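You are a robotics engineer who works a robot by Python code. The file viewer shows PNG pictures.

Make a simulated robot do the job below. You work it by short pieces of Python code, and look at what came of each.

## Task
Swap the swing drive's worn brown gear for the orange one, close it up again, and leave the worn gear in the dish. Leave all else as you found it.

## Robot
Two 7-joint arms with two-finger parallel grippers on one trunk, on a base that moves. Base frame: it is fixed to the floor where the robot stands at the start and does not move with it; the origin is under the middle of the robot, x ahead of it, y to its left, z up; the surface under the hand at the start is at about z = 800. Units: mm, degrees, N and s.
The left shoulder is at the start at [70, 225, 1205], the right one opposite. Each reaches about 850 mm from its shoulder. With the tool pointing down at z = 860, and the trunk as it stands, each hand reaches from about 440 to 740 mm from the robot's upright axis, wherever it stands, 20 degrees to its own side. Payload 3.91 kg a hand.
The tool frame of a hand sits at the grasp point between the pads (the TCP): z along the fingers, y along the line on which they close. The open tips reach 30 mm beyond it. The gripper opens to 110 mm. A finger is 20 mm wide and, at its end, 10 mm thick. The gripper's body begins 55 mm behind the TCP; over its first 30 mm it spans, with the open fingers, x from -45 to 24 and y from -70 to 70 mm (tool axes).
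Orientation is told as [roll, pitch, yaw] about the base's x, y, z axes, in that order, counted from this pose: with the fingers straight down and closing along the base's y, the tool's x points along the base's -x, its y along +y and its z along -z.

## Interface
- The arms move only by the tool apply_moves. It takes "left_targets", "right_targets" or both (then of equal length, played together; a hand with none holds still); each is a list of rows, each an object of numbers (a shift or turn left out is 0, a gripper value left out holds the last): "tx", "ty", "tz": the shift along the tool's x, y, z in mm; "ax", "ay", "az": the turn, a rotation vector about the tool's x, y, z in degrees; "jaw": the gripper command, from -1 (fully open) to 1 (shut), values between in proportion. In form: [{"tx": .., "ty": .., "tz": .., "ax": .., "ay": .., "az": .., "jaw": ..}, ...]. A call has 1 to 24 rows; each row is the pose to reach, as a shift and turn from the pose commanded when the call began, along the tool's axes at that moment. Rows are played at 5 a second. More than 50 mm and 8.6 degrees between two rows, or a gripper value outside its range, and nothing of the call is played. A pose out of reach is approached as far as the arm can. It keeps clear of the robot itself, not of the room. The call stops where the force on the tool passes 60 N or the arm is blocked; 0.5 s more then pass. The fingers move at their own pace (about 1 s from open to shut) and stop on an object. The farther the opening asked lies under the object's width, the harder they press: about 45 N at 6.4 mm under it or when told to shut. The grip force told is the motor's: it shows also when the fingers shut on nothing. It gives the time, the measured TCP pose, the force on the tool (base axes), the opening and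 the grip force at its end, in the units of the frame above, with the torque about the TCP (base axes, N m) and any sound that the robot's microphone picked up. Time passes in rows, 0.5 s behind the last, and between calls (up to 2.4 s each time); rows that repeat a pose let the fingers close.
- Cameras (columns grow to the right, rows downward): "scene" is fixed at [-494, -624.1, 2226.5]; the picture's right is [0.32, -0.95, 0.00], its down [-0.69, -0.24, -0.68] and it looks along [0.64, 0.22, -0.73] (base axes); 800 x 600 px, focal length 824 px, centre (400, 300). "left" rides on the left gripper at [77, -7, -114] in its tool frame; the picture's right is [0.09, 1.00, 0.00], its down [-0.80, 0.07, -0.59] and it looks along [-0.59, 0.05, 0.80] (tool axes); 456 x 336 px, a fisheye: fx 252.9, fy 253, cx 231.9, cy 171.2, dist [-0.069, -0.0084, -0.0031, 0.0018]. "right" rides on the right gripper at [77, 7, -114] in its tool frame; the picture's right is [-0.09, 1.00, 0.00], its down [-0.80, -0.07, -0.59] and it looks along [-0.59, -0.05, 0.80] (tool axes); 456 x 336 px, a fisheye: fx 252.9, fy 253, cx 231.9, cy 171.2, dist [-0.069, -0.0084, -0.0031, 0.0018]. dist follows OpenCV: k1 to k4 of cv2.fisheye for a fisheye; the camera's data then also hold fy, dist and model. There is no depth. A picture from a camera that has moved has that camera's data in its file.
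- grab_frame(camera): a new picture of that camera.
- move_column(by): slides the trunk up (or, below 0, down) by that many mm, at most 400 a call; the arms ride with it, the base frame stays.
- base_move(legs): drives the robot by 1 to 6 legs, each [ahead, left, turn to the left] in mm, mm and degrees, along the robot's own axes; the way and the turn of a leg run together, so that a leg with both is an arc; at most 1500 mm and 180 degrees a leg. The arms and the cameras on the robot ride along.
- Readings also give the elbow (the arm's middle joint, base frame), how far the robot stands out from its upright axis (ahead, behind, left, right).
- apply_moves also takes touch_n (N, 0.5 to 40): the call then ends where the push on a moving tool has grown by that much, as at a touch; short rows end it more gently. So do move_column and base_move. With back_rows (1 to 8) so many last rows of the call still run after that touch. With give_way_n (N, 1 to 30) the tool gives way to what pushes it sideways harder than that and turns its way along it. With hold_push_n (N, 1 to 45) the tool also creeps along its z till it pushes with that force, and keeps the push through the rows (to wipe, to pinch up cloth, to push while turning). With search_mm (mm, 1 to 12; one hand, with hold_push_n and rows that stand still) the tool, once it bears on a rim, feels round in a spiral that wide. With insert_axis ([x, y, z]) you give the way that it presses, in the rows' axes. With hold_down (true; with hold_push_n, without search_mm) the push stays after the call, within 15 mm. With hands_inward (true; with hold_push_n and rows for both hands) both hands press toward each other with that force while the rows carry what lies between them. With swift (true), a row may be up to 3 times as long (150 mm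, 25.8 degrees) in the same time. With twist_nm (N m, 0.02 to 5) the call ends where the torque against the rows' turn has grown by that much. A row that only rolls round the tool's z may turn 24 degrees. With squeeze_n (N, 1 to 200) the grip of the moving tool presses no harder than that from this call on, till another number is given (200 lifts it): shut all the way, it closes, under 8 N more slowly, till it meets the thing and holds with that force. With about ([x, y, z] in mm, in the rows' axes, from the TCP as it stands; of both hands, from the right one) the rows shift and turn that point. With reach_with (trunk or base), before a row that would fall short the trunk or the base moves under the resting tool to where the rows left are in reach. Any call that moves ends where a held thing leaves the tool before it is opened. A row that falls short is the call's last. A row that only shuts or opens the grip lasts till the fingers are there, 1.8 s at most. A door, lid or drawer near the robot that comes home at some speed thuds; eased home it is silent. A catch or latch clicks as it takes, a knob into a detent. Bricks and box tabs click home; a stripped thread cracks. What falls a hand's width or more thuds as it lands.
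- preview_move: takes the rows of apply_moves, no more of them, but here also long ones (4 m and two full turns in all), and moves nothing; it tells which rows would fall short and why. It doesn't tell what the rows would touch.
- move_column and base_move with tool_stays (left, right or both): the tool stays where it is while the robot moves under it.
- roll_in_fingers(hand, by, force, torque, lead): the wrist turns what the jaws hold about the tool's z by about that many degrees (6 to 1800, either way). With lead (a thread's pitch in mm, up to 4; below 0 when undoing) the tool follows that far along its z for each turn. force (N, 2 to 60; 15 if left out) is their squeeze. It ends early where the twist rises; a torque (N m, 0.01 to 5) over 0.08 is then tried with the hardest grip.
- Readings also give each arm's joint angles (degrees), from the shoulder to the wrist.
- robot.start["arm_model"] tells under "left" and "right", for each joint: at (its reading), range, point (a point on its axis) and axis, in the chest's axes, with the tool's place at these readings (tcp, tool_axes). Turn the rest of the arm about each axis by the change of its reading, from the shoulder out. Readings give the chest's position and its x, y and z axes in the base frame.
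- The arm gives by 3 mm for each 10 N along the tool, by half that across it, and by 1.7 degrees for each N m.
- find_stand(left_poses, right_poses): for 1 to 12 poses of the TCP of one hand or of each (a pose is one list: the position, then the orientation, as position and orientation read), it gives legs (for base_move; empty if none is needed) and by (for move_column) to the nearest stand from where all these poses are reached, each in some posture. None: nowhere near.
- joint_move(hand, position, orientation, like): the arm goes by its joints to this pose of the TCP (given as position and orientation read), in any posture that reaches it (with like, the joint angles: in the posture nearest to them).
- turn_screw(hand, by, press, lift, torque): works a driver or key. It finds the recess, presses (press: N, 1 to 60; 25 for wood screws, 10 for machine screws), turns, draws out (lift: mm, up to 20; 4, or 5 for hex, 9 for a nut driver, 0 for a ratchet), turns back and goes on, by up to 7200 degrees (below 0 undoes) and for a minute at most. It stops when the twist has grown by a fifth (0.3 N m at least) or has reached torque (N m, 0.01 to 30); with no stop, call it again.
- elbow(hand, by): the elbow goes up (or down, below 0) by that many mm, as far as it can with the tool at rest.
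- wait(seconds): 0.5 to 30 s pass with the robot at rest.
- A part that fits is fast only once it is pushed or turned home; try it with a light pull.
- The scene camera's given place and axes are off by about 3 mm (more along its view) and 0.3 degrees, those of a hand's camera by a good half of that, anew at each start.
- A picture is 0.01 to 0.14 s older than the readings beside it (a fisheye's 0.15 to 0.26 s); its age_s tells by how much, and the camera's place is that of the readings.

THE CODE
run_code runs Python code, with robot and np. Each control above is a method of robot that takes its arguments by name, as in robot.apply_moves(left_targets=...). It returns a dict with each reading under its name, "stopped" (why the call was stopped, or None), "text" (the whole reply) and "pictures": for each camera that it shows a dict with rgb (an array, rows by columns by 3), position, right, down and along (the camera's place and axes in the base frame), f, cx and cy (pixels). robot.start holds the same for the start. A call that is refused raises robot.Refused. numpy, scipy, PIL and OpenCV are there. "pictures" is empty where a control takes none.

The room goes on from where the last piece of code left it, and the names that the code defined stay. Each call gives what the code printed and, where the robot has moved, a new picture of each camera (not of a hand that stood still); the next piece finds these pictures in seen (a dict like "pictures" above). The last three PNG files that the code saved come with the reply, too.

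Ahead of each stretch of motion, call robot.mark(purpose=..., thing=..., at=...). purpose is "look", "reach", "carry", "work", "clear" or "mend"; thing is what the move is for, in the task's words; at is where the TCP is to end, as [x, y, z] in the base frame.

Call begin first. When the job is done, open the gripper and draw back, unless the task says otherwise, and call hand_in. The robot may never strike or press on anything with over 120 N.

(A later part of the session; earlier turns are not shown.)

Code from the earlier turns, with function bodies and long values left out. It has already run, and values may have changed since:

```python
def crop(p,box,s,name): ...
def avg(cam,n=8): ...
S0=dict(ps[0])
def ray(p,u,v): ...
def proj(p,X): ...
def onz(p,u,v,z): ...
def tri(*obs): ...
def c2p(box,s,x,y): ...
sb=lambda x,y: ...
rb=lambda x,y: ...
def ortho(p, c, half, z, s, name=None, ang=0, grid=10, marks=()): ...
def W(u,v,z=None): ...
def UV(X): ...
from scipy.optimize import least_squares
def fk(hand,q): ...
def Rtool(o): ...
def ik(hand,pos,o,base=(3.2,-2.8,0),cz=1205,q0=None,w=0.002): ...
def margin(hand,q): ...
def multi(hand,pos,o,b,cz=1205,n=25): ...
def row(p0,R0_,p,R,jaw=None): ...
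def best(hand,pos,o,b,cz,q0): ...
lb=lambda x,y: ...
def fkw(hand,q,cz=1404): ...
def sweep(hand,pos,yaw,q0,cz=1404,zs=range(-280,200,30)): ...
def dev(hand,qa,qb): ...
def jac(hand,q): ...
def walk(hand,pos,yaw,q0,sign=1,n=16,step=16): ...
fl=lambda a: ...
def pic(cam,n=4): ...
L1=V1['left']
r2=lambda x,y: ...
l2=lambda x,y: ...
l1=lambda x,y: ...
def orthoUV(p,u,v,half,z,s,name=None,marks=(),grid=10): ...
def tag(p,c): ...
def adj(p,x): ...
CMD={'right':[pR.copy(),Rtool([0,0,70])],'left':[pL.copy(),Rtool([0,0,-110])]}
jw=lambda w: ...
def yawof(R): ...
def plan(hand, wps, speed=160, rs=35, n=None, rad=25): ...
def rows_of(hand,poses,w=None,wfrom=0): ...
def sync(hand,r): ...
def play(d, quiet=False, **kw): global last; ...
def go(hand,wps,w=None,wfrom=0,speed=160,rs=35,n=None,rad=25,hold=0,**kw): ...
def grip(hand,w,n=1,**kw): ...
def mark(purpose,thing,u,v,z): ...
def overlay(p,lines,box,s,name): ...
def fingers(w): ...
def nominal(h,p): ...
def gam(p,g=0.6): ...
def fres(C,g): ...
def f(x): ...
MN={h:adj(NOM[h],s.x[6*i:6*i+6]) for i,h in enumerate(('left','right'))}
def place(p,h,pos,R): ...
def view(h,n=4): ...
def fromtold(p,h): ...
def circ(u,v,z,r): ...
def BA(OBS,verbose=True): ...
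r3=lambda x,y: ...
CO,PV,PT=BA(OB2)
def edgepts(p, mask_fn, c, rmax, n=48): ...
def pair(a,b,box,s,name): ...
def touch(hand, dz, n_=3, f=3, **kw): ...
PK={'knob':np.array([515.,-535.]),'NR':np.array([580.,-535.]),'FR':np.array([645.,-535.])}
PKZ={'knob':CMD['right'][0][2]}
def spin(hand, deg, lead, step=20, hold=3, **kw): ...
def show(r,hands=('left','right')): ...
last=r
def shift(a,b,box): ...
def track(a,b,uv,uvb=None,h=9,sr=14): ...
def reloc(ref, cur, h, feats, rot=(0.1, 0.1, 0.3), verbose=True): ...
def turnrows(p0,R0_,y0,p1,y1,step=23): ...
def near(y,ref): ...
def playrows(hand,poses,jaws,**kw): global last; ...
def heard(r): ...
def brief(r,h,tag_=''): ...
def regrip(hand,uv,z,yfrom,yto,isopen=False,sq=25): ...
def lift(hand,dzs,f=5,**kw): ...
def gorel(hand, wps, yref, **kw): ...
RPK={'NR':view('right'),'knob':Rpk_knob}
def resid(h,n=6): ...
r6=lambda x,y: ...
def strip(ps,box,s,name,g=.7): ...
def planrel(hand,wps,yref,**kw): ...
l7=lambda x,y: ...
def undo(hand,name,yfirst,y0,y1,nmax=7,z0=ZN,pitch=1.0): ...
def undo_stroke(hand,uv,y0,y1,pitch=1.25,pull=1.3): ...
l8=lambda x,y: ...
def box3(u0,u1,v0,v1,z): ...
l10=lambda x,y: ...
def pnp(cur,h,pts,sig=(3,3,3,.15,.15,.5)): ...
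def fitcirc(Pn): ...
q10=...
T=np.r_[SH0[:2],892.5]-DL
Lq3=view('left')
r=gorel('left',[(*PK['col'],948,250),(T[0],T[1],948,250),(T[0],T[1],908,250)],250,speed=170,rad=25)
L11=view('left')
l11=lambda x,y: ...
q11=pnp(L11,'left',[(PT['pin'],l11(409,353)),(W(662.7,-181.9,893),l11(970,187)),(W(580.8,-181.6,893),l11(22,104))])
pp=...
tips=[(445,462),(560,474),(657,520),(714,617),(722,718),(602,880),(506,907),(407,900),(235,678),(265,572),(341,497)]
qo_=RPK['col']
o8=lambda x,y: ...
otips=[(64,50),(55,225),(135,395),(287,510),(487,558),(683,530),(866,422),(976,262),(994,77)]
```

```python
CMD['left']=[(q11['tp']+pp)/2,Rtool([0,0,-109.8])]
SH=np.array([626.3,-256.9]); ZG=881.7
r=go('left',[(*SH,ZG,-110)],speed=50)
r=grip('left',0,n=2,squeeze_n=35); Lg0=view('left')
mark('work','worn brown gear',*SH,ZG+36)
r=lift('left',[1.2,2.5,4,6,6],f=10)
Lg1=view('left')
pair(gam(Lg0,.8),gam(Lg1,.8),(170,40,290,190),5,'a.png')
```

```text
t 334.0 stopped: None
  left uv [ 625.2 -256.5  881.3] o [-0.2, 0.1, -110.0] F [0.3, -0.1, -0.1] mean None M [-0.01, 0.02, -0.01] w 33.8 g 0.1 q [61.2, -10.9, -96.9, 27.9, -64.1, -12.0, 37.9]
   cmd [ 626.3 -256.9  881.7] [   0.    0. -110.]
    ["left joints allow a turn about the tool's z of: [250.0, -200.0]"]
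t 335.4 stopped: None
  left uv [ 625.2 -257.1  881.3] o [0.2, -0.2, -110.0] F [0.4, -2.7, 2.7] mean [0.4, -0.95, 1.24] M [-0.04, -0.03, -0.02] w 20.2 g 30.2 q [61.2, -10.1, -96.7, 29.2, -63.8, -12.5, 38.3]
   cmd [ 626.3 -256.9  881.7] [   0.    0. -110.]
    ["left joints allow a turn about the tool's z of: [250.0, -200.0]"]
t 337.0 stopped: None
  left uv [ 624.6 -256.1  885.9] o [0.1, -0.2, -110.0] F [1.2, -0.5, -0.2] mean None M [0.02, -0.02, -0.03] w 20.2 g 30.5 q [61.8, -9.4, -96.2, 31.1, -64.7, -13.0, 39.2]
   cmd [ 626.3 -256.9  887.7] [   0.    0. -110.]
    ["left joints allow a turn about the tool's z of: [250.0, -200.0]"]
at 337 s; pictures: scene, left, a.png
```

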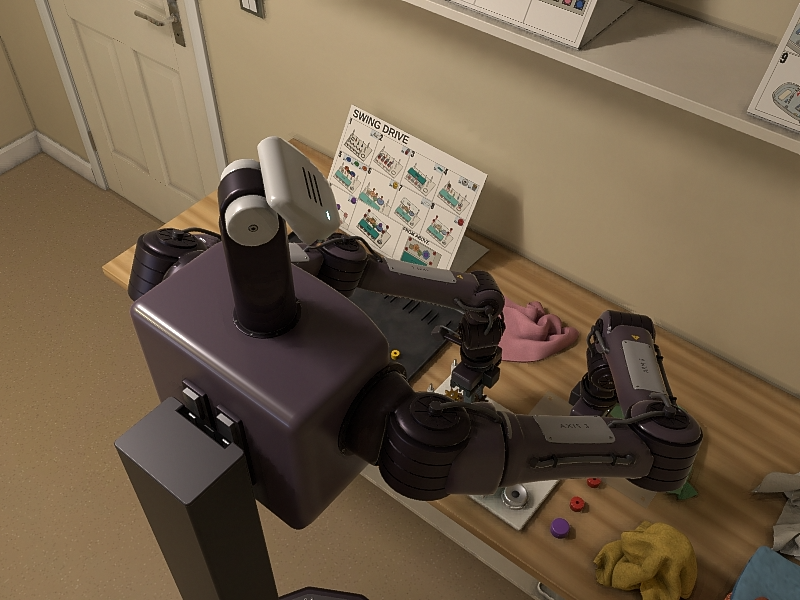

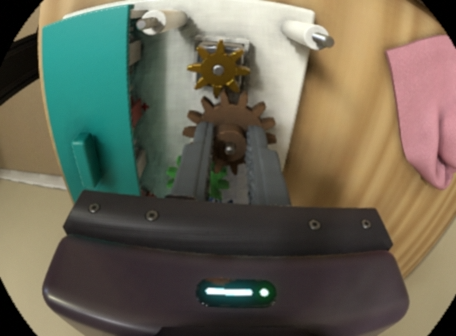

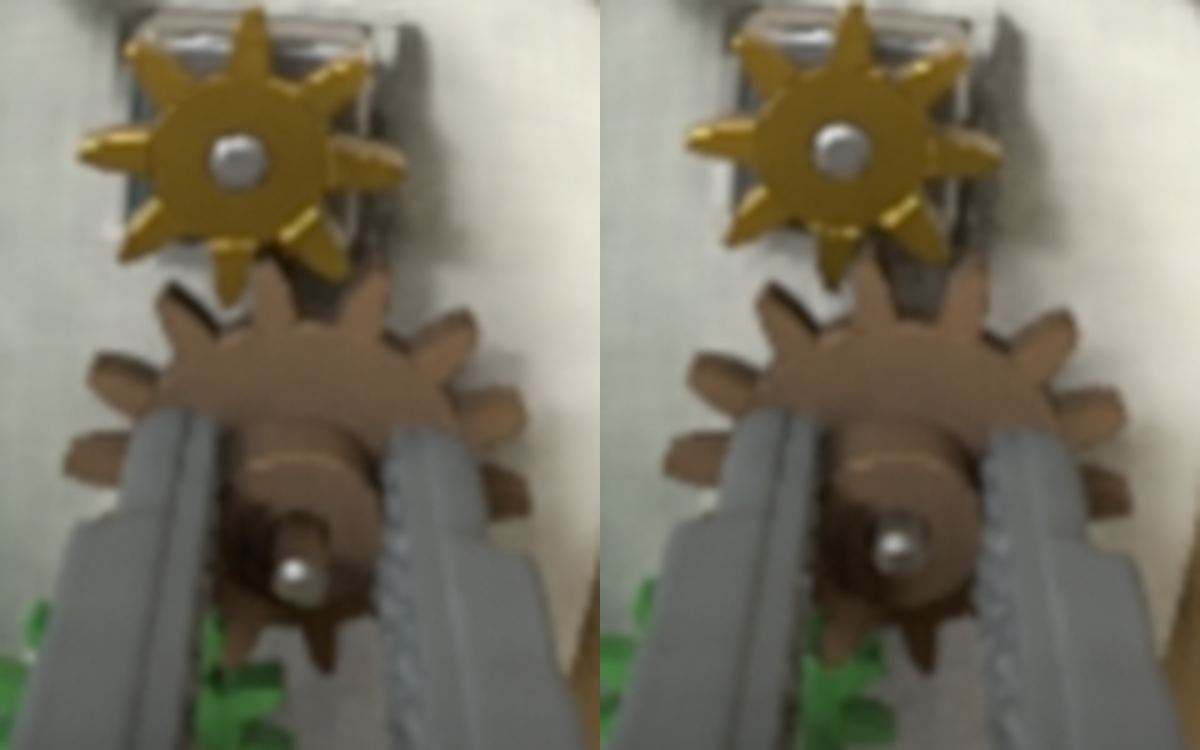

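```python
r=lift('left',[3,8,14,20,26,30],f=6)
assert not r['stopped']
Lg2=view('left'); Pg2=CMD['left'][0].copy()
Sa=PV[id(S0)]
d10=lambda x,y:c2p((140,205),10,x,y)
for z in (815,825): print(z,[UV(onz(Sa,*d10(*a),z)) for a in [(315,222),(685,470),(165,305),(565,565)]])
print('floor corner',UV(onz(Sa,*d10(322,300),802)))
orthoUV(gam(Sa,.8),580,560,200,820,2.5,'a.png',grid=20)
crop(gam(L1,.7),(380,90,456,230),7,'b.png')
```

```text
t 339.0 stopped: None
  left uv [ 623.7 -256.4  914.7] o [-0.1, -0.1, -110.0] F [0.0, -0.1, -0.8] mean None M [0.01, -0.04, 0.01] w 20.2 g 30.7 q [64.4, -5.3, -93.7, 40.3, -68.8, -15.3, 43.7]
   cmd [ 626.3 -256.9  917.7] [   0.    0. -110.]
    ["left joints allow a turn about the tool's z of: [250.0, -200.0]"]
815 [array([615.5, 667.8, 815. ]), array([611.6, 526.4, 815. ]), array([571.3, 673.5, 815. ]), array([570.5, 524.4, 815. ])]
825 [array([609.4, 657.7, 825. ]), array([605.5, 517.3, 825. ]), array([565.5, 663.3, 825. ]), array([564.7, 515.4, 825. ])]
floor corner [604.9 656.9 802. ]
at 339 s; pictures: scene, left, a.png, b.png
```

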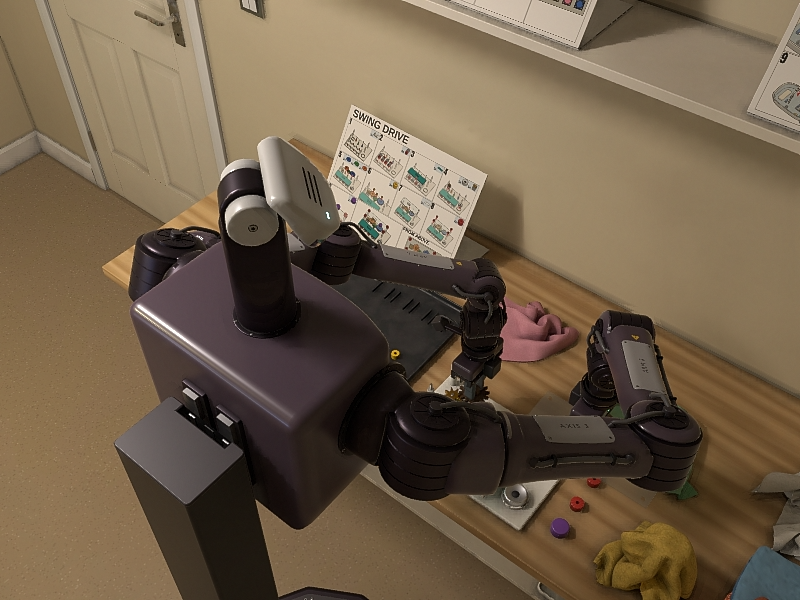

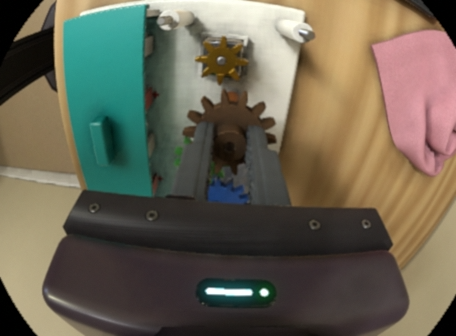

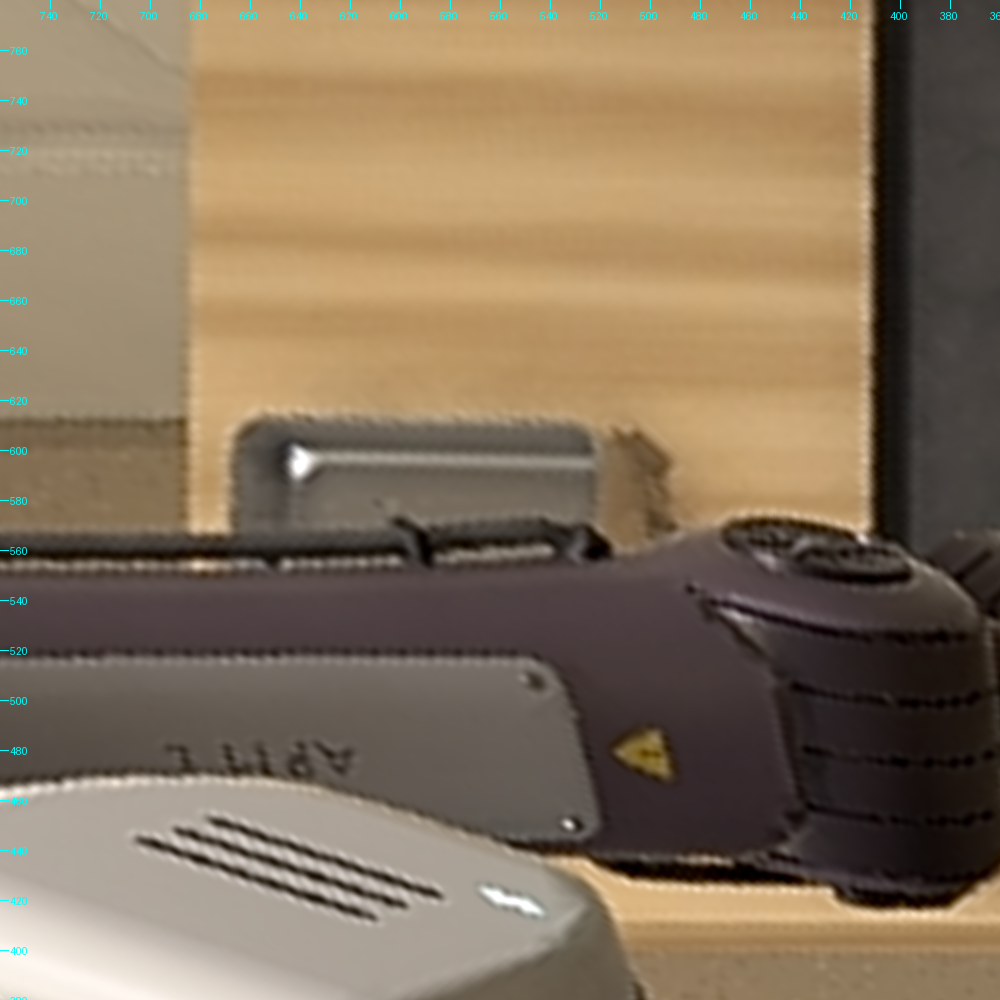

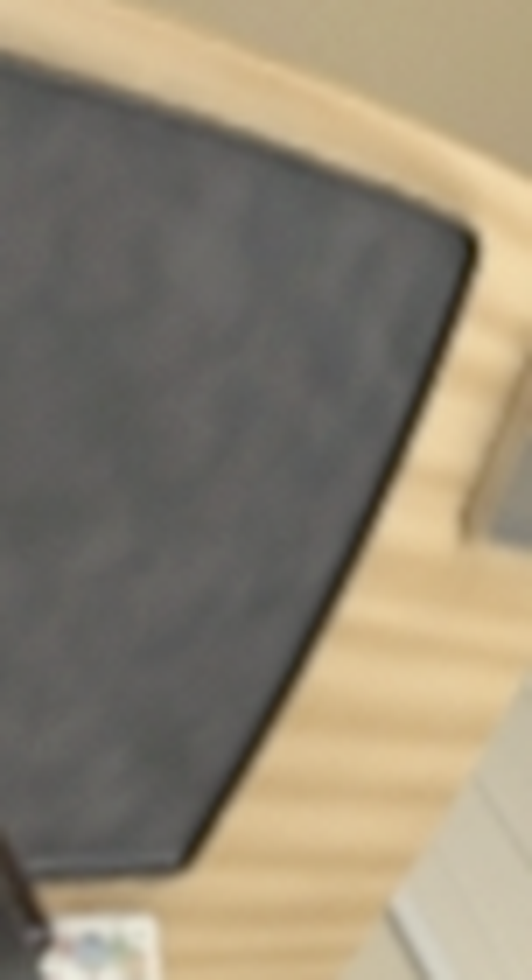

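```python
mark('carry','worn brown gear',555,585,842)
r=gorel('left',[(*SH,965,250),(555,295,920,270)],250,speed=220,rad=35)
assert not r['stopped']
Lmid=view('left'); Rmid=view('right'); pre=dict(last); CMDpre={h:[CMD[h][0].copy(),CMD[h][1].copy()] for h in CMD}
r=robot.base_move(legs=[[0,290,0]]); last=r; show(r); print(r['robot x, y, heading'],pre['robot x, y, heading'])
sync('left',r); sync('right',r)
L12=view('left'); R12=view('right')
orthoUV(gam(L12,.8),560,590,130,820,4,'a.png',grid=20)
```

```text
t 343.2 stopped: None
  left uv [553.6 300.2 917.3] o [-0.2, -0.5, -90.1] F [0.8, 1.0, -0.4] mean None M [-0.04, 0.01, 0.01] w 20.1 g 30.7 q [58.6, 63.2, -90.8, 58.9, -57.8, 2.9, 16.7]
   cmd [555. 295. 920.] [  0.   0. -90.]
    ["left joints allow a turn about the tool's z of: [210.0, -170.0]"]
t 345.6 stopped: None
  left uv [555.9 582.8 918.6] o [-0.1, -0.2, -90.2] F [-0.1, 0.7, -0.4] mean None M [0.02, -0.03, 0.02] w 20.1 g 30.6 q [58.7, 63.4, -90.8, 59.4, -57.9, 2.7, 16.9]
  right uv [ 618.5 -219.5  985.9] o [-0.2, -0.1, 69.5] F [0.1, 0.2, -1.4] mean None M [0.04, 0.01, 0.01] w 12.9 g 45.2 q [74.5, 45.9, -97.2, 80.1, -69.6, -7.7, 33.6]
[121.6, 23.1, -20.5] [20.3, -250.8, -20.3]
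at 346 s; pictures: scene, right, left, a.png
```

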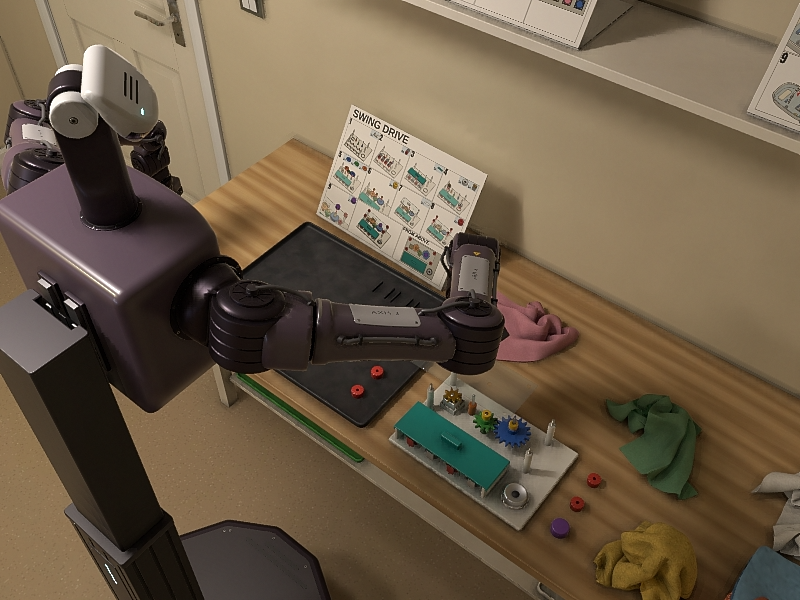

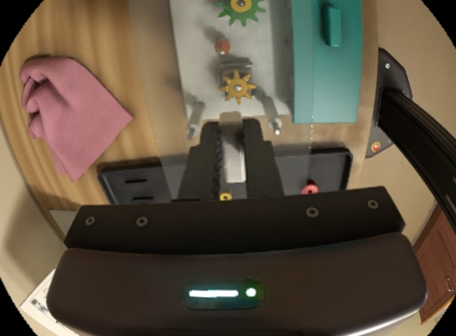

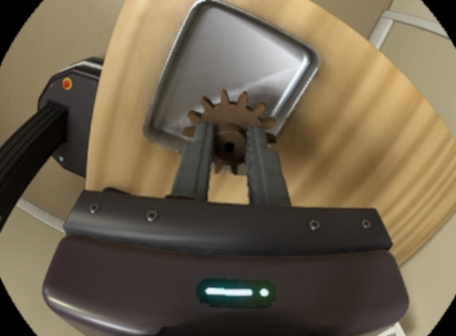

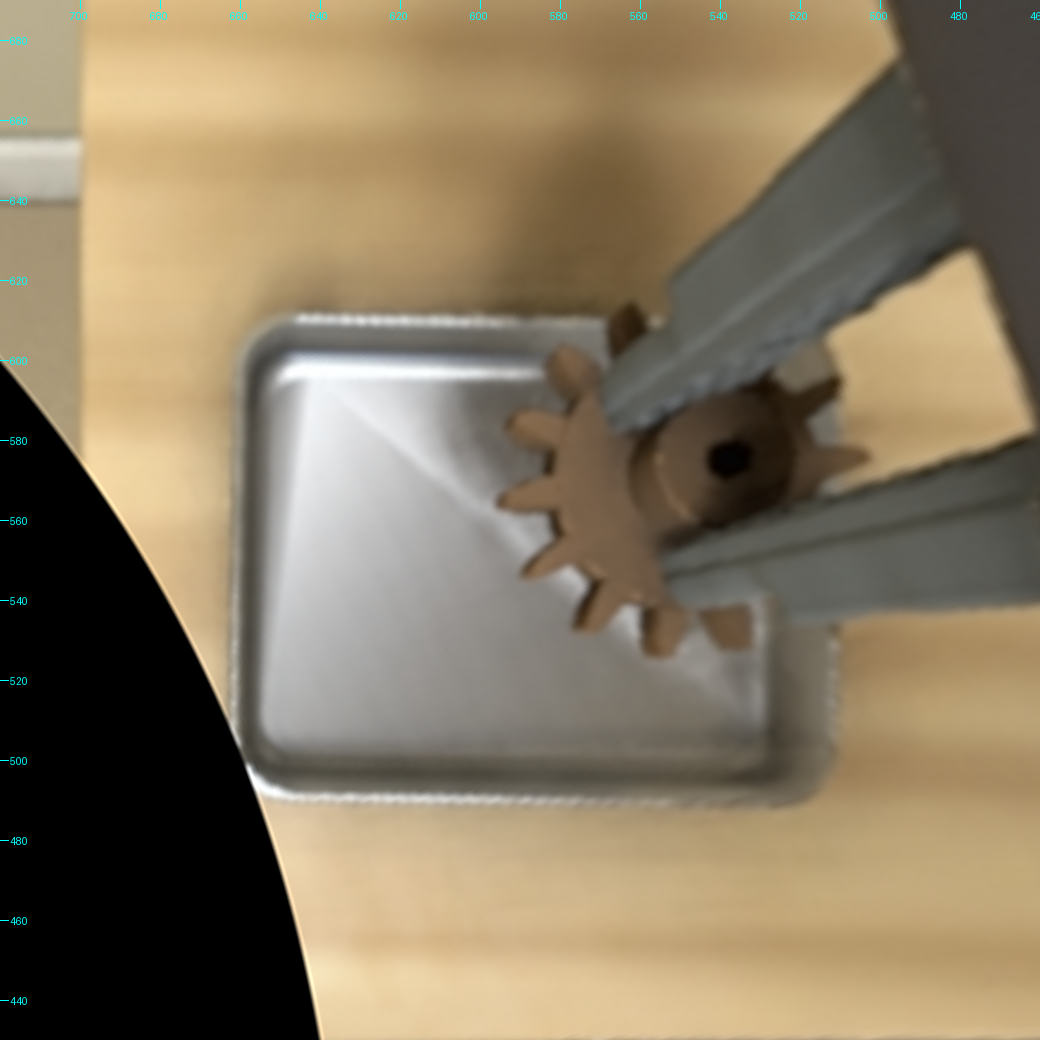

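```python
DISH=np.array([551.,585.])
r=gorel('left',[(*DISH,853,270)],270,speed=110)
r=touch('left',18,n_=8,f=3)
Ld=view('left')
crop(gam(R12,.8),(180,0,300,145),7,'a.png'); crop(seen['scene'],(420,365,570,475),7,'b.png')
```

```text
t 347.6 stopped: None
  left uv [552.7 583.3 851.3] o [-0.1, -0.3, -90.2] F [-0.5, 0.4, 1.0] mean None M [0.0, -0.01, 0.03] w 20.1 g 30.6 q [52.0, 53.8, -91.9, 45.4, -50.7, 6.6, 14.3]
   cmd [551. 585. 853.] [  0.   0. -90.]
    ["left joints allow a turn about the tool's z of: [220.0, -360.0]"]
t 349.2 stopped: stopped in row 6 (left hand): the force on the tool changed by as much as was asked; the commanded pose now lies on the row's line, as far along as the tool got
  left uv [553.9 583.7 841.5] o [-0.2, -0.4, -90.2] F [0.2, -0.8, 0.0] mean None M [0.0, -0.02, -0.02] w 20.1 g 30.7 q [51.3, 52.0, -92.1, 42.4, -50.0, 7.6, 13.6]
   cmd [553.9 583.7 841.5] [ -0.2  -0.4 -90.2]
    ["left joints allow a turn about the tool's z of: [220.0, -360.0]", "stopped in row 6 (left hand): the force on the tool changed by as much as was asked; the commanded pose now lies on the row's line, as far along as the tool got"]
at 349 s; pictures: scene, left, a.png, b.png
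```

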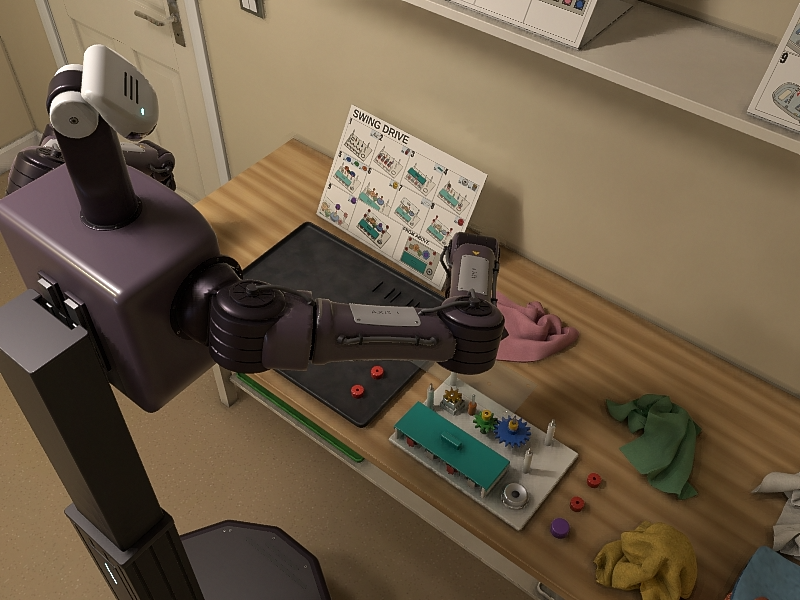

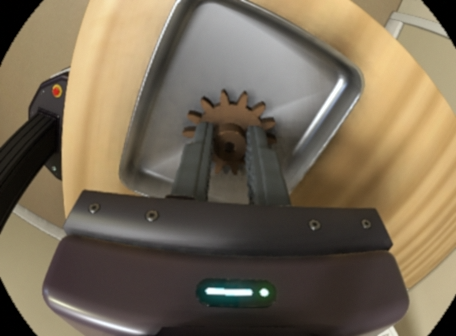

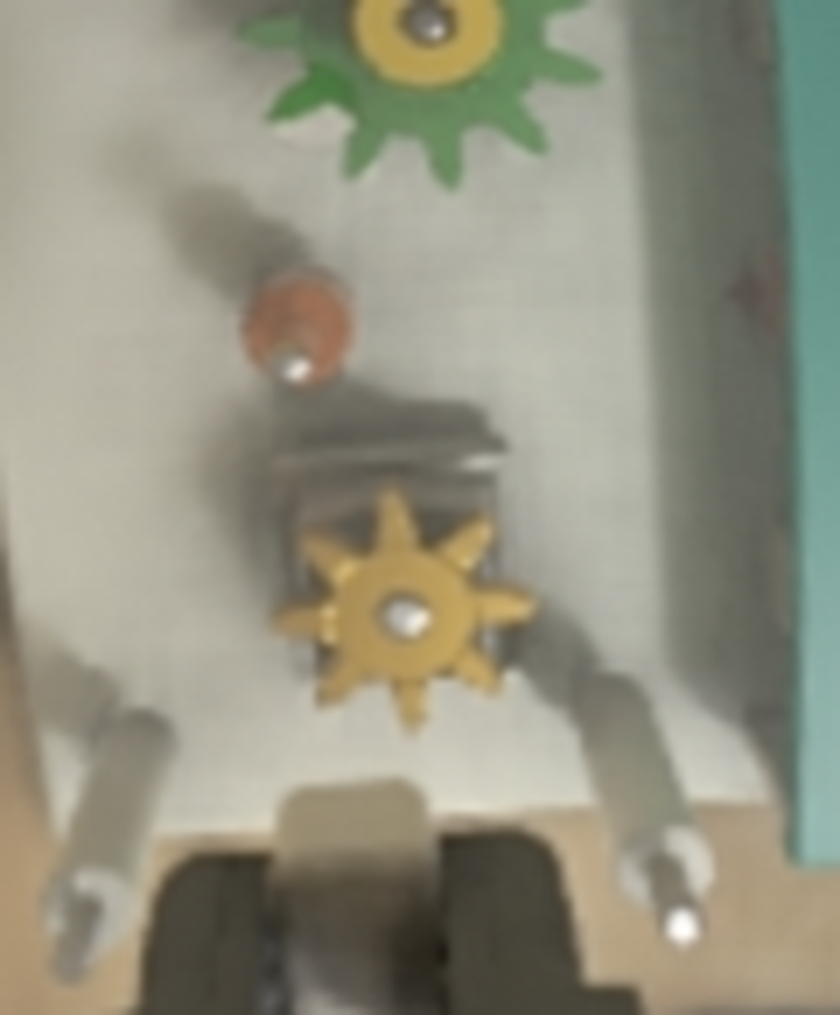

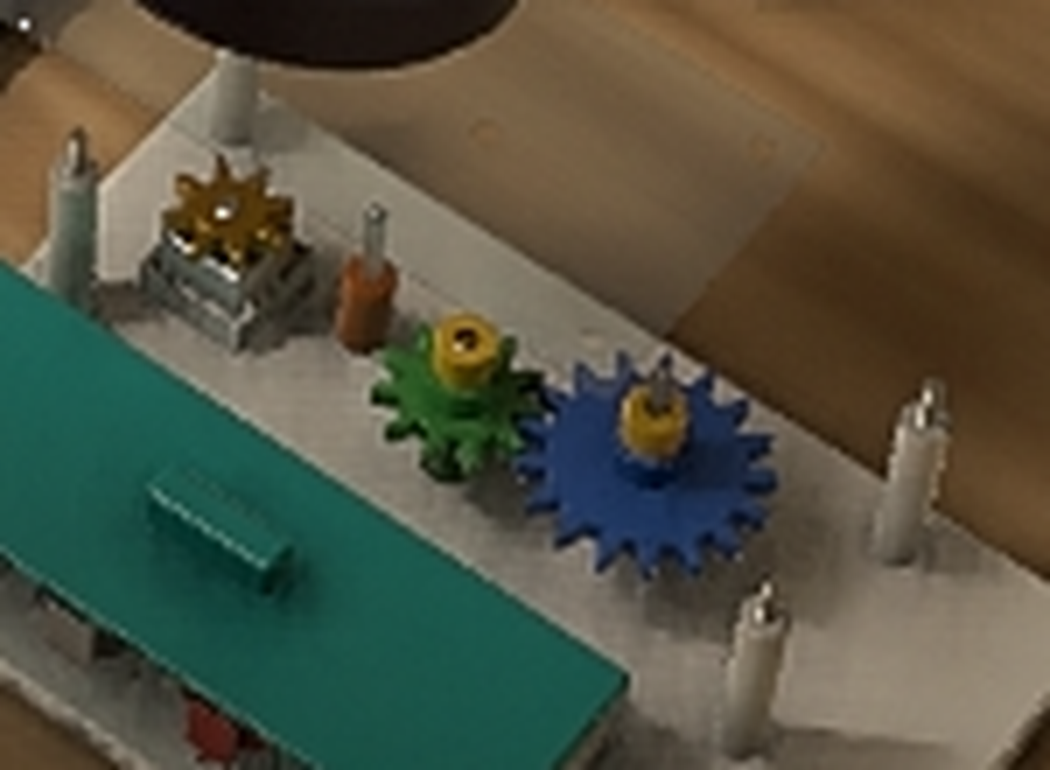

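```python
mark('clear','worn brown gear',*DISH,915)
r=grip('left',38,quiet=True)
r=gorel('left',[(*DISH,915,270)],270,speed=150)
Ldish=view('left'); crop(Ldish,(100,0,380,200),3,'b.png')
OR=np.array([630.3,42.0])
mark('reach','orange gear',*OR,845)
r=robot.base_move(legs=[[0,-292,0]]); last=r; show(r); print(r['robot x, y, heading'])
sync('left',r); sync('right',r)
r=gorel('left',[(*OR,900,240),(*OR,868,238)],270,speed=200,rad=35)
L13=view('left'); R13=view('right')
overlay(gam(L13,.8),[circ(*OR,824,11),circ(*OR,824,3.3),circ(*OR,812,31.5)],(160,60,300,200),7,'a.png')
```

```text
t 352.1 stopped: None
  left uv [551.8 585.6 916.8] o [0.3, -0.2, -90.3] F [-1.3, -1.4, -1.1] mean None M [-0.01, -0.02, -0.03] w 38.1 g 0.0 q [56.8, 64.5, -88.4, 61.0, -57.8, 1.3, 16.8]
   cmd [551. 585. 915.] [  0.   0. -90.]
    ["left joints allow a turn about the tool's z of: [210.0, -170.0]"]
t 354.3 stopped: None
  left uv [548.9 295.9 914.8] o [-0.2, -0.1, -90.2] F [0.0, 0.2, -0.3] mean None M [-0.02, 0.0, -0.04] w 38.1 g 0.0 q [57.0, 64.2, -88.5, 60.5, -58.3, 1.4, 16.7]
  right uv [ 617.1 -505.6  987.8] o [-0.4, 0.2, 69.8] F [0.7, 0.9, -1.5] mean None M [-0.01, -0.03, -0.03] w 12.9 g 45.0 q [74.5, 45.9, -97.2, 80.2, -69.6, -7.8, 33.6]
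[17.1, -252.5, -20.3]
t 357.7 stopped: None
  left uv [632.2  39.8 867.7] o [0.1, 0.1, -121.8] F [-0.5, -0.3, -0.4] mean None M [0.01, 0.01, -0.01] w 38.1 g 0.0 q [60.1, 34.1, -93.7, 56.6, -58.6, -9.4, 9.3]
   cmd [630.3  42.  868. ] [   0.    0. -122.]
    ["left joints allow a turn about the tool's z of: [210.0, -340.0]"]
at 358 s; pictures: scene, right, left, b.png, a.png
```

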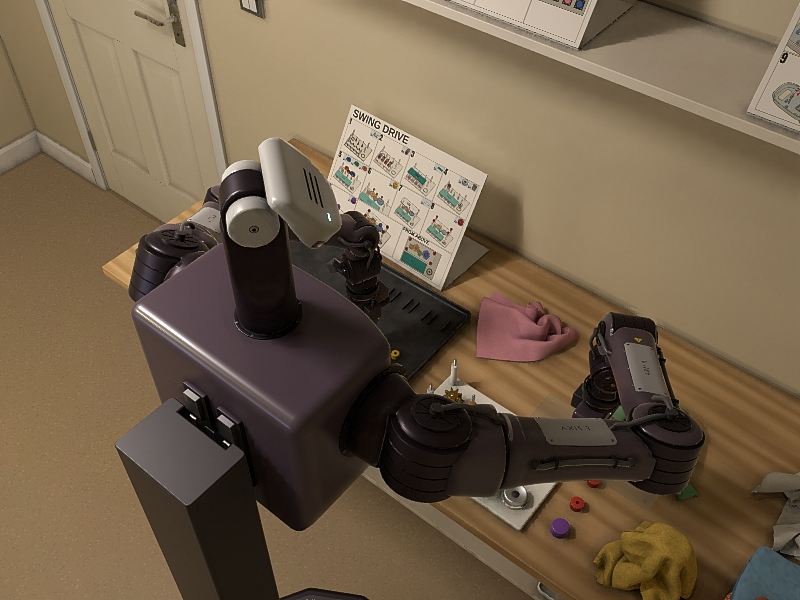

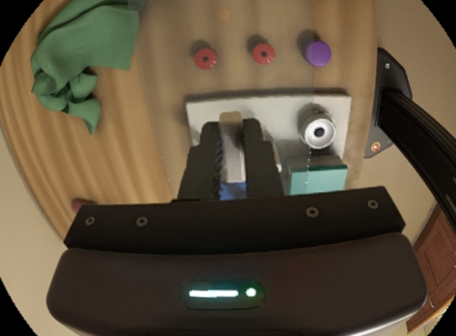

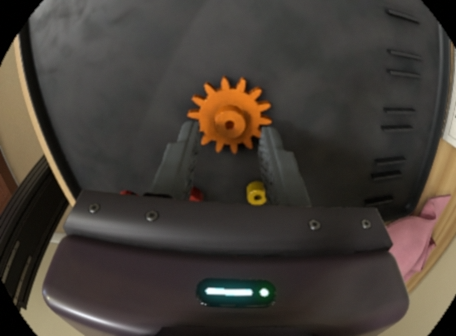

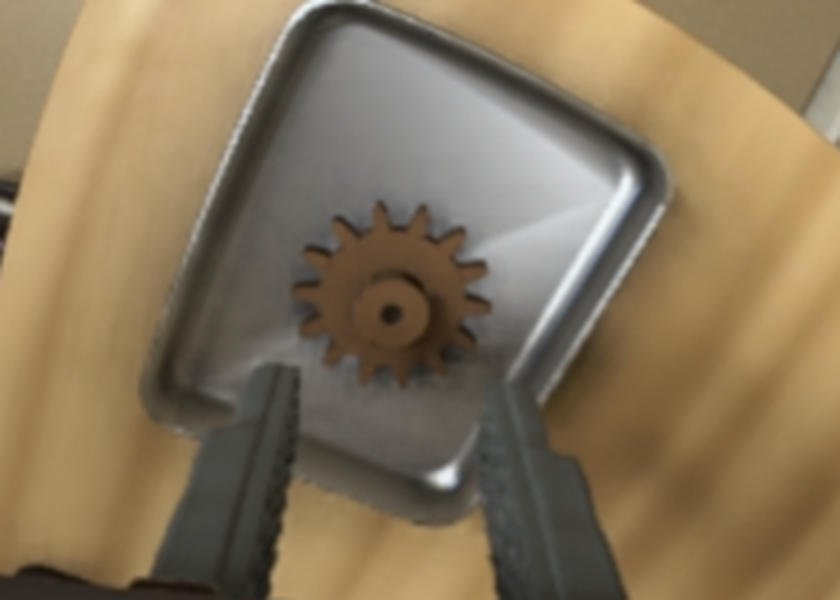

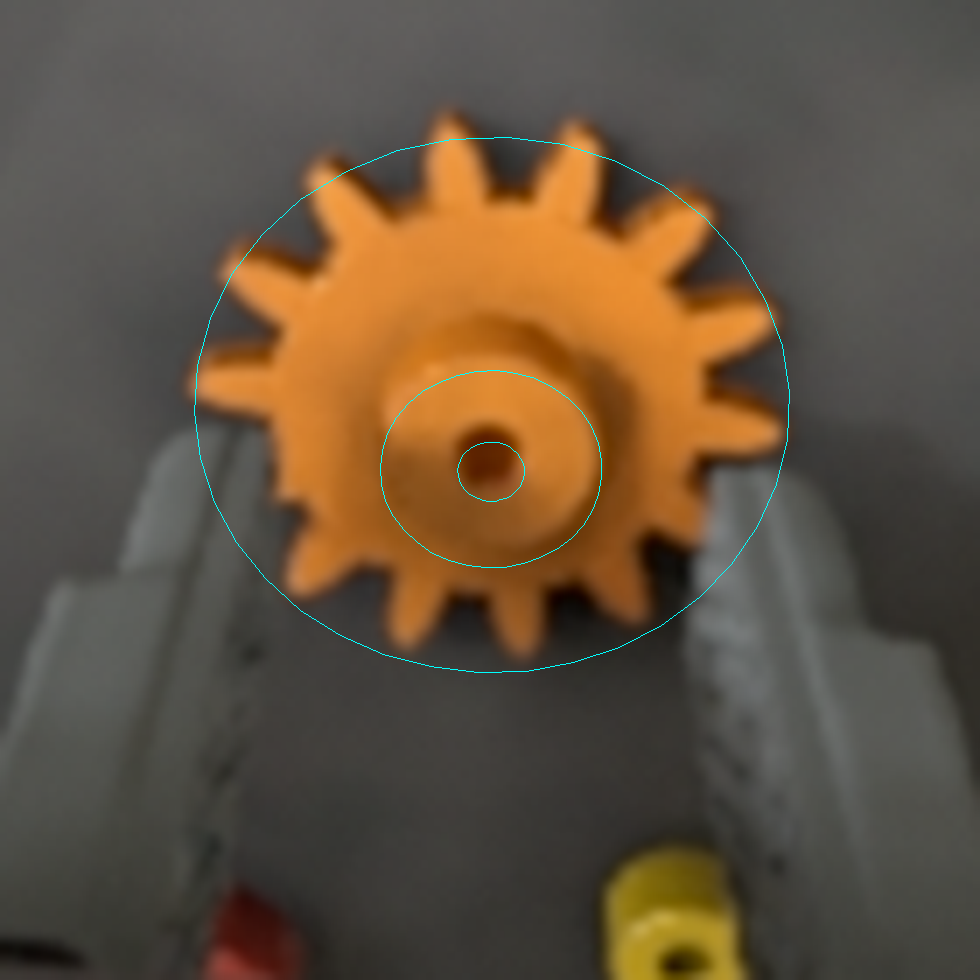

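```python
mL=MN['left']
def gearfit(tips,R_=31.4,z=None):
    def f(x):
        Pn=np.array([onz(mL,*t,x[2] if z is None else z)[:2] for t in tips]); return np.linalg.norm(Pn-x[:2],axis=1)-R_
    s=least_squares(f,[0,0,40.]); zz=s.x[2] if z is None else z
    Pn=np.array([onz(mL,*t,zz)[:2] for t in tips]); an=np.arctan2(*(Pn-s.x[:2]).T[::-1])
    return s.x[:2].round(2).tolist(),round(zz,1),round(np.degrees(np.angle(np.exp(14j*an).mean()))/14,2),np.round(s.fun,1)
o13=lambda x,y:c2p((160,60),7,x,y); g0=lambda x,y:c2p((170,40),5,x,y)
ot=[o13(*a) for a in [(447,122),(580,130),(700,203),(772,312),(782,435),(638,618),(520,654),(403,645),(295,592),(193,385),(226,268),(318,168)]]
bt=[g0(*a) for a in [(268,262),(378,262),(472,322),(525,405),(530,505),(328,672),(228,668),(66,470),(90,375),(160,295)]]
print(gearfit(ot)); print(gearfit(ot,z=56)); print(gearfit(bt)); print(gearfit(bt,z=32.5))
print('bore',onz(mL,*o13(490,455),44),onz(mL,*g0(300,535),20.5))
pair(gam(Lg2,.6),gam(Ldish,.6),(175,60,285,185),6,'a.png')
```

```text
([1.61, -0.5], np.float64(56.9), np.float64(-12.51), array([ 0.1,  0.3, -0.2, -0.1,  0.1, -0.2, -0. ,  0.1,  0.1, -0.1, -0.2,  0.1]))
([2.01, -0.53], 56, np.float64(-12.51), array([-0.1,  0.2, -0.4, -0.3, -0.1, -0.4, -0.2, -0.1, -0. , -0.3, -0.4, -0.1]))
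([-1.22, 0.07], np.float64(32.7), np.float64(-12.73), array([-0.4,  0.9,  0.1, -0.2, -0.4, -0.1,  0.7, -0.4, -0.4,  0.3]))
([-1.11, 0.06], 32.5, np.float64(-12.73), array([-0.4,  0.8,  0. , -0.3, -0.5, -0.2,  0.6, -0.4, -0.4,  0.2]))
bore [ 1.9 -0.3 44. ] [-1.9  0.2 20.5]
at 358 s; pictures: a.png
```

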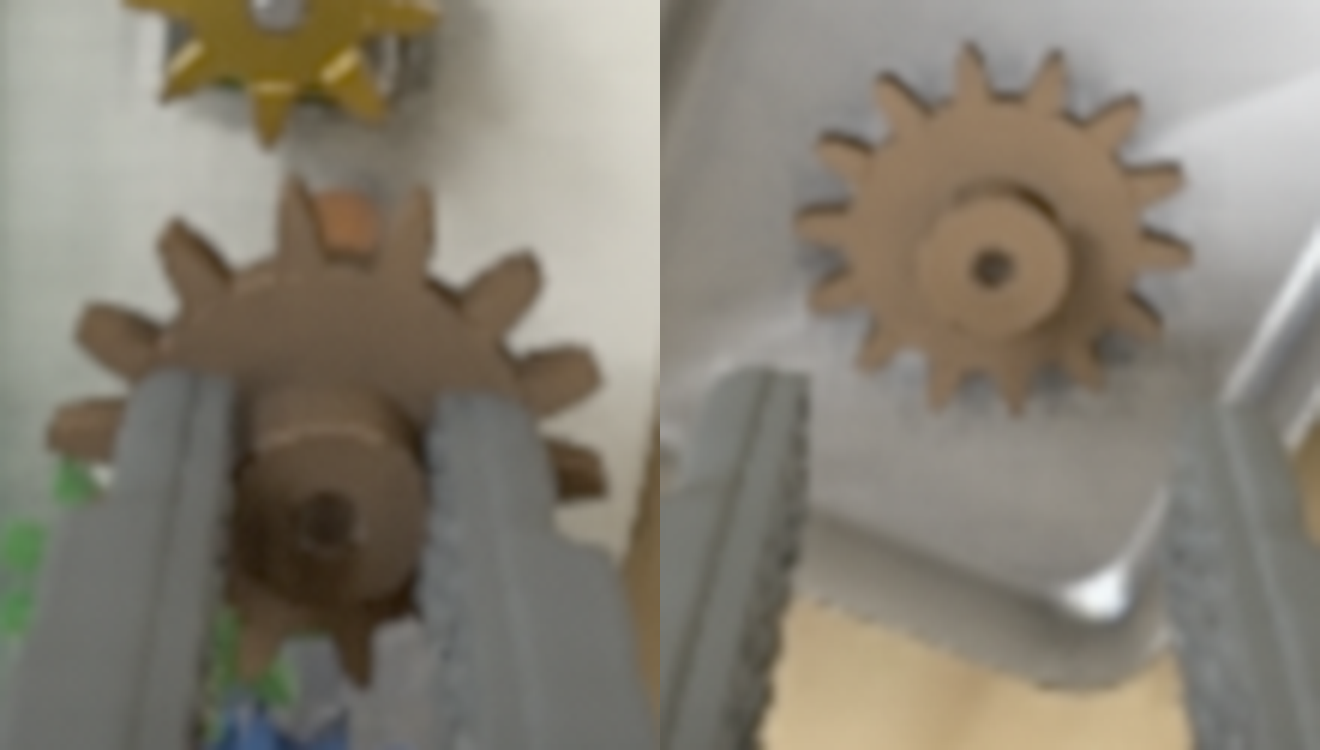

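```python
p0,R=CMD['left']; tgt=UV(p0+R@np.array([3.0,-0.5,24.0])); print(tgt)
r=gorel('left',[(*tgt,238)],238,speed=50)
r=grip('left',0,n=2,squeeze_n=40); Lo0=view('left')
mark('carry','orange gear',*SH,ZG)
r=gorel('left',[(tgt[0],tgt[1],965,240),(*SH,965,250),(*SH,920,250)],238,speed=190,rad=30)
Lo1=view('left')
pair(gam(Lg2,.7),gam(Lo1,.7),(175,40,285,185),6,'a.png')
```

```text
[630.4  45.  844. ]
t 359.0 stopped: None
  left uv [630.9  42.8 845.6] o [0.0, 0.1, -121.8] F [0.2, 0.7, 0.0] mean None M [0.0, -0.01, -0.03] w 38.1 g 0.0 q [58.1, 31.3, -94.5, 50.7, -56.0, -7.9, 6.7]
   cmd [630.4  45.  844. ] [   0.    0. -122.]
    ["left joints allow a turn about the tool's z of: [210.0, -340.0]"]
t 360.4 stopped: None
  left uv [631.3  42.6 845.6] o [0.1, 0.2, -121.9] F [0.5, 0.6, -0.1] mean [0.1, 0.02, 0.14] M [-0.02, 0.0, 0.0] w 20.3 g 36.2 q [58.2, 31.0, -94.5, 50.3, -56.2, -7.7, 6.6]
   cmd [630.4  45.  844. ] [   0.    0. -122.]
    ["left joints allow a turn about the tool's z of: [210.0, -340.0]"]
t 364.7 stopped: None
  left uv [ 626.5 -259.7  921.7] o [0.3, 0.3, -110.0] F [-0.6, -1.2, -0.5] mean None M [0.0, -0.02, 0.01] w 20.3 g 36.4 q [63.7, -4.5, -89.9, 40.5, -70.5, -18.7, 42.1]
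   cmd [ 626.3 -256.9  920. ] [   0.    0. -110.]
    ["left joints allow a turn about the tool's z of: [250.0, -200.0]"]
at 365 s; pictures: scene, left, a.png
```

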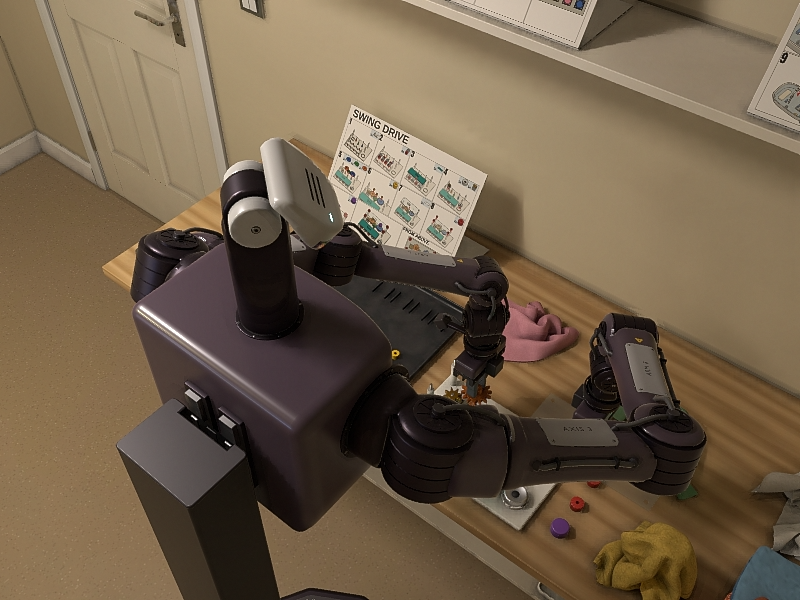

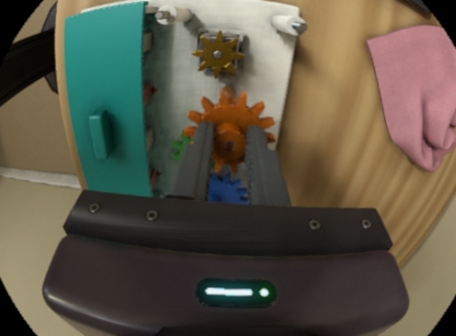

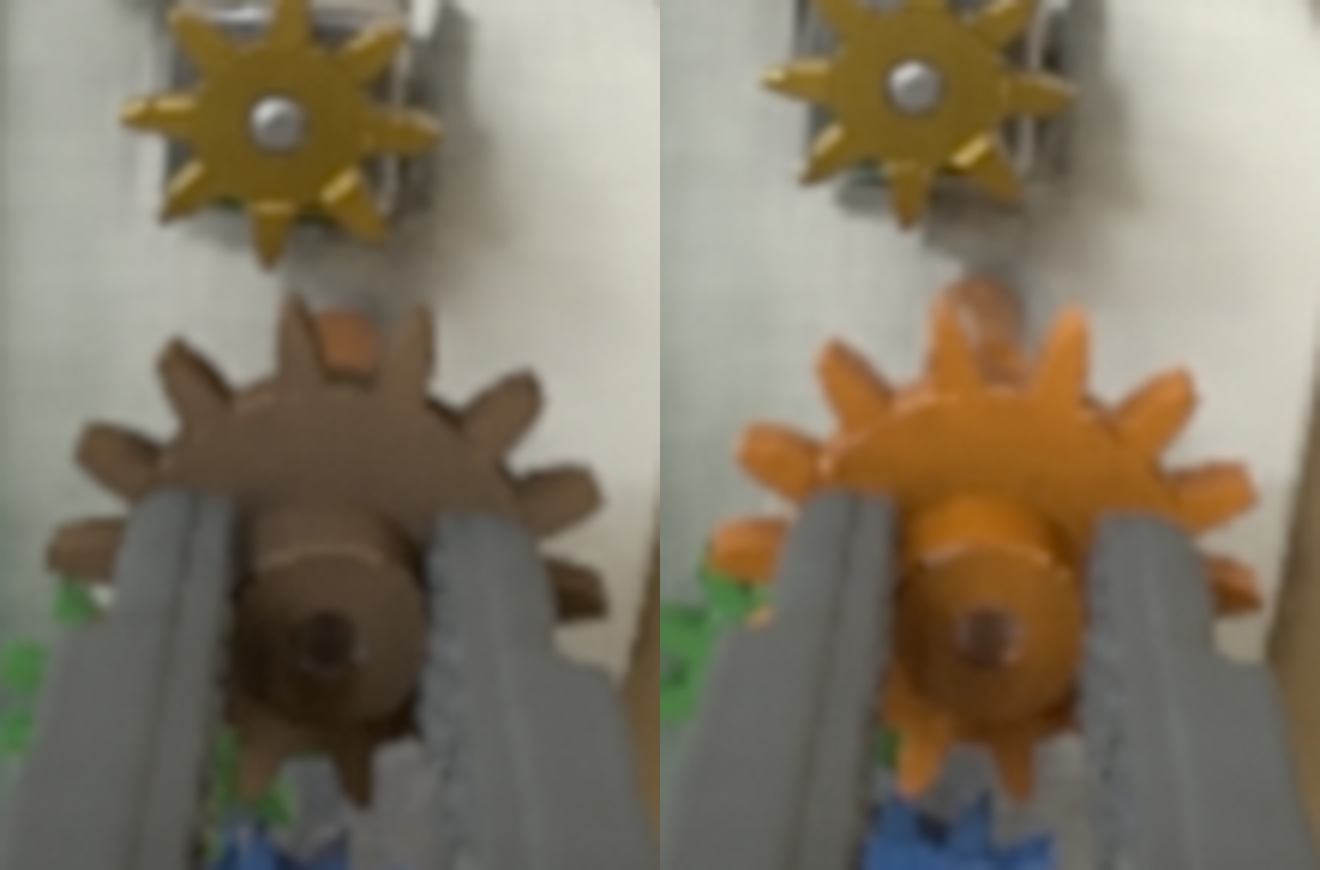

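```python
crop(gam(Lg2,.8),(50,0,350,210),4,'b.png')
FG=[(221,60,848),(308,35,891),(164,19,891),(101,135,862),(302,12,812),(203,41,830),(66,22,848),(143,14,848),(104,178,848)]
FG=FG[:6]+[FG[7]]
pp,RR=reloc(Lg2,Lo1,'left',FG,rot=(.15,.15,.4))
print(UV(pp),yawof(RR))
CMD['left']=[pp,RR]
r=go('left',[(*SH,915,-110)],speed=30,n=4)
Lo2=view('left'); pp,RR=reloc(Lg2,Lo2,'left',FG,rot=(.15,.15,.4)); print(UV(pp),yawof(RR))
pair(gam(Lg2,.7),gam(Lo2,.7),(175,40,285,185),6,'a.png')
```

```text
reloc d [2.61, -3.47, 3.71] [-0.0, -0.18, -0.31] res [ 0.1  0.3 -0.  -0.1 -0.1  0.3 -0.4 -6.   0.  -0.3  0.5  0.3 -0.  -0. ] cc [0.98, 0.97, 0.94, 1.0, 0.98, 0.94, 0.99]
[ 628.9 -260.4  923.7] [   0.2    0.1 -110.3]
t 365.8 stopped: None
  left uv [ 624.7 -255.2  912.5] o [0.2, 0.3, -109.6] F [0.2, -0.2, 0.8] mean None M [-0.01, -0.03, 0.0] w 20.3 g 36.4 q [62.7, -4.5, -90.4, 39.4, -69.2, -18.7, 41.5]
   cmd [ 626.3 -256.9  915. ] [   0.    0. -110.]
    ["left joints allow a turn about the tool's z of: [250.0, -200.0]"]
reloc d [0.18, 0.31, 0.3] [0.21, -0.23, -0.16] res [ 0.1  0.2  0.1  0.  -0.1  0.1 -0.1 -2.1 -0.  -0.3  0.2 -0.1 -0.1  0.1] cc [0.99, 0.99, 0.99, 1.0, 1.0, 0.96, 0.99]
[ 626.5 -256.6  915.3] [   0.1    0.3 -110.2]
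at 366 s; pictures: scene, left, b.png, a.png
```

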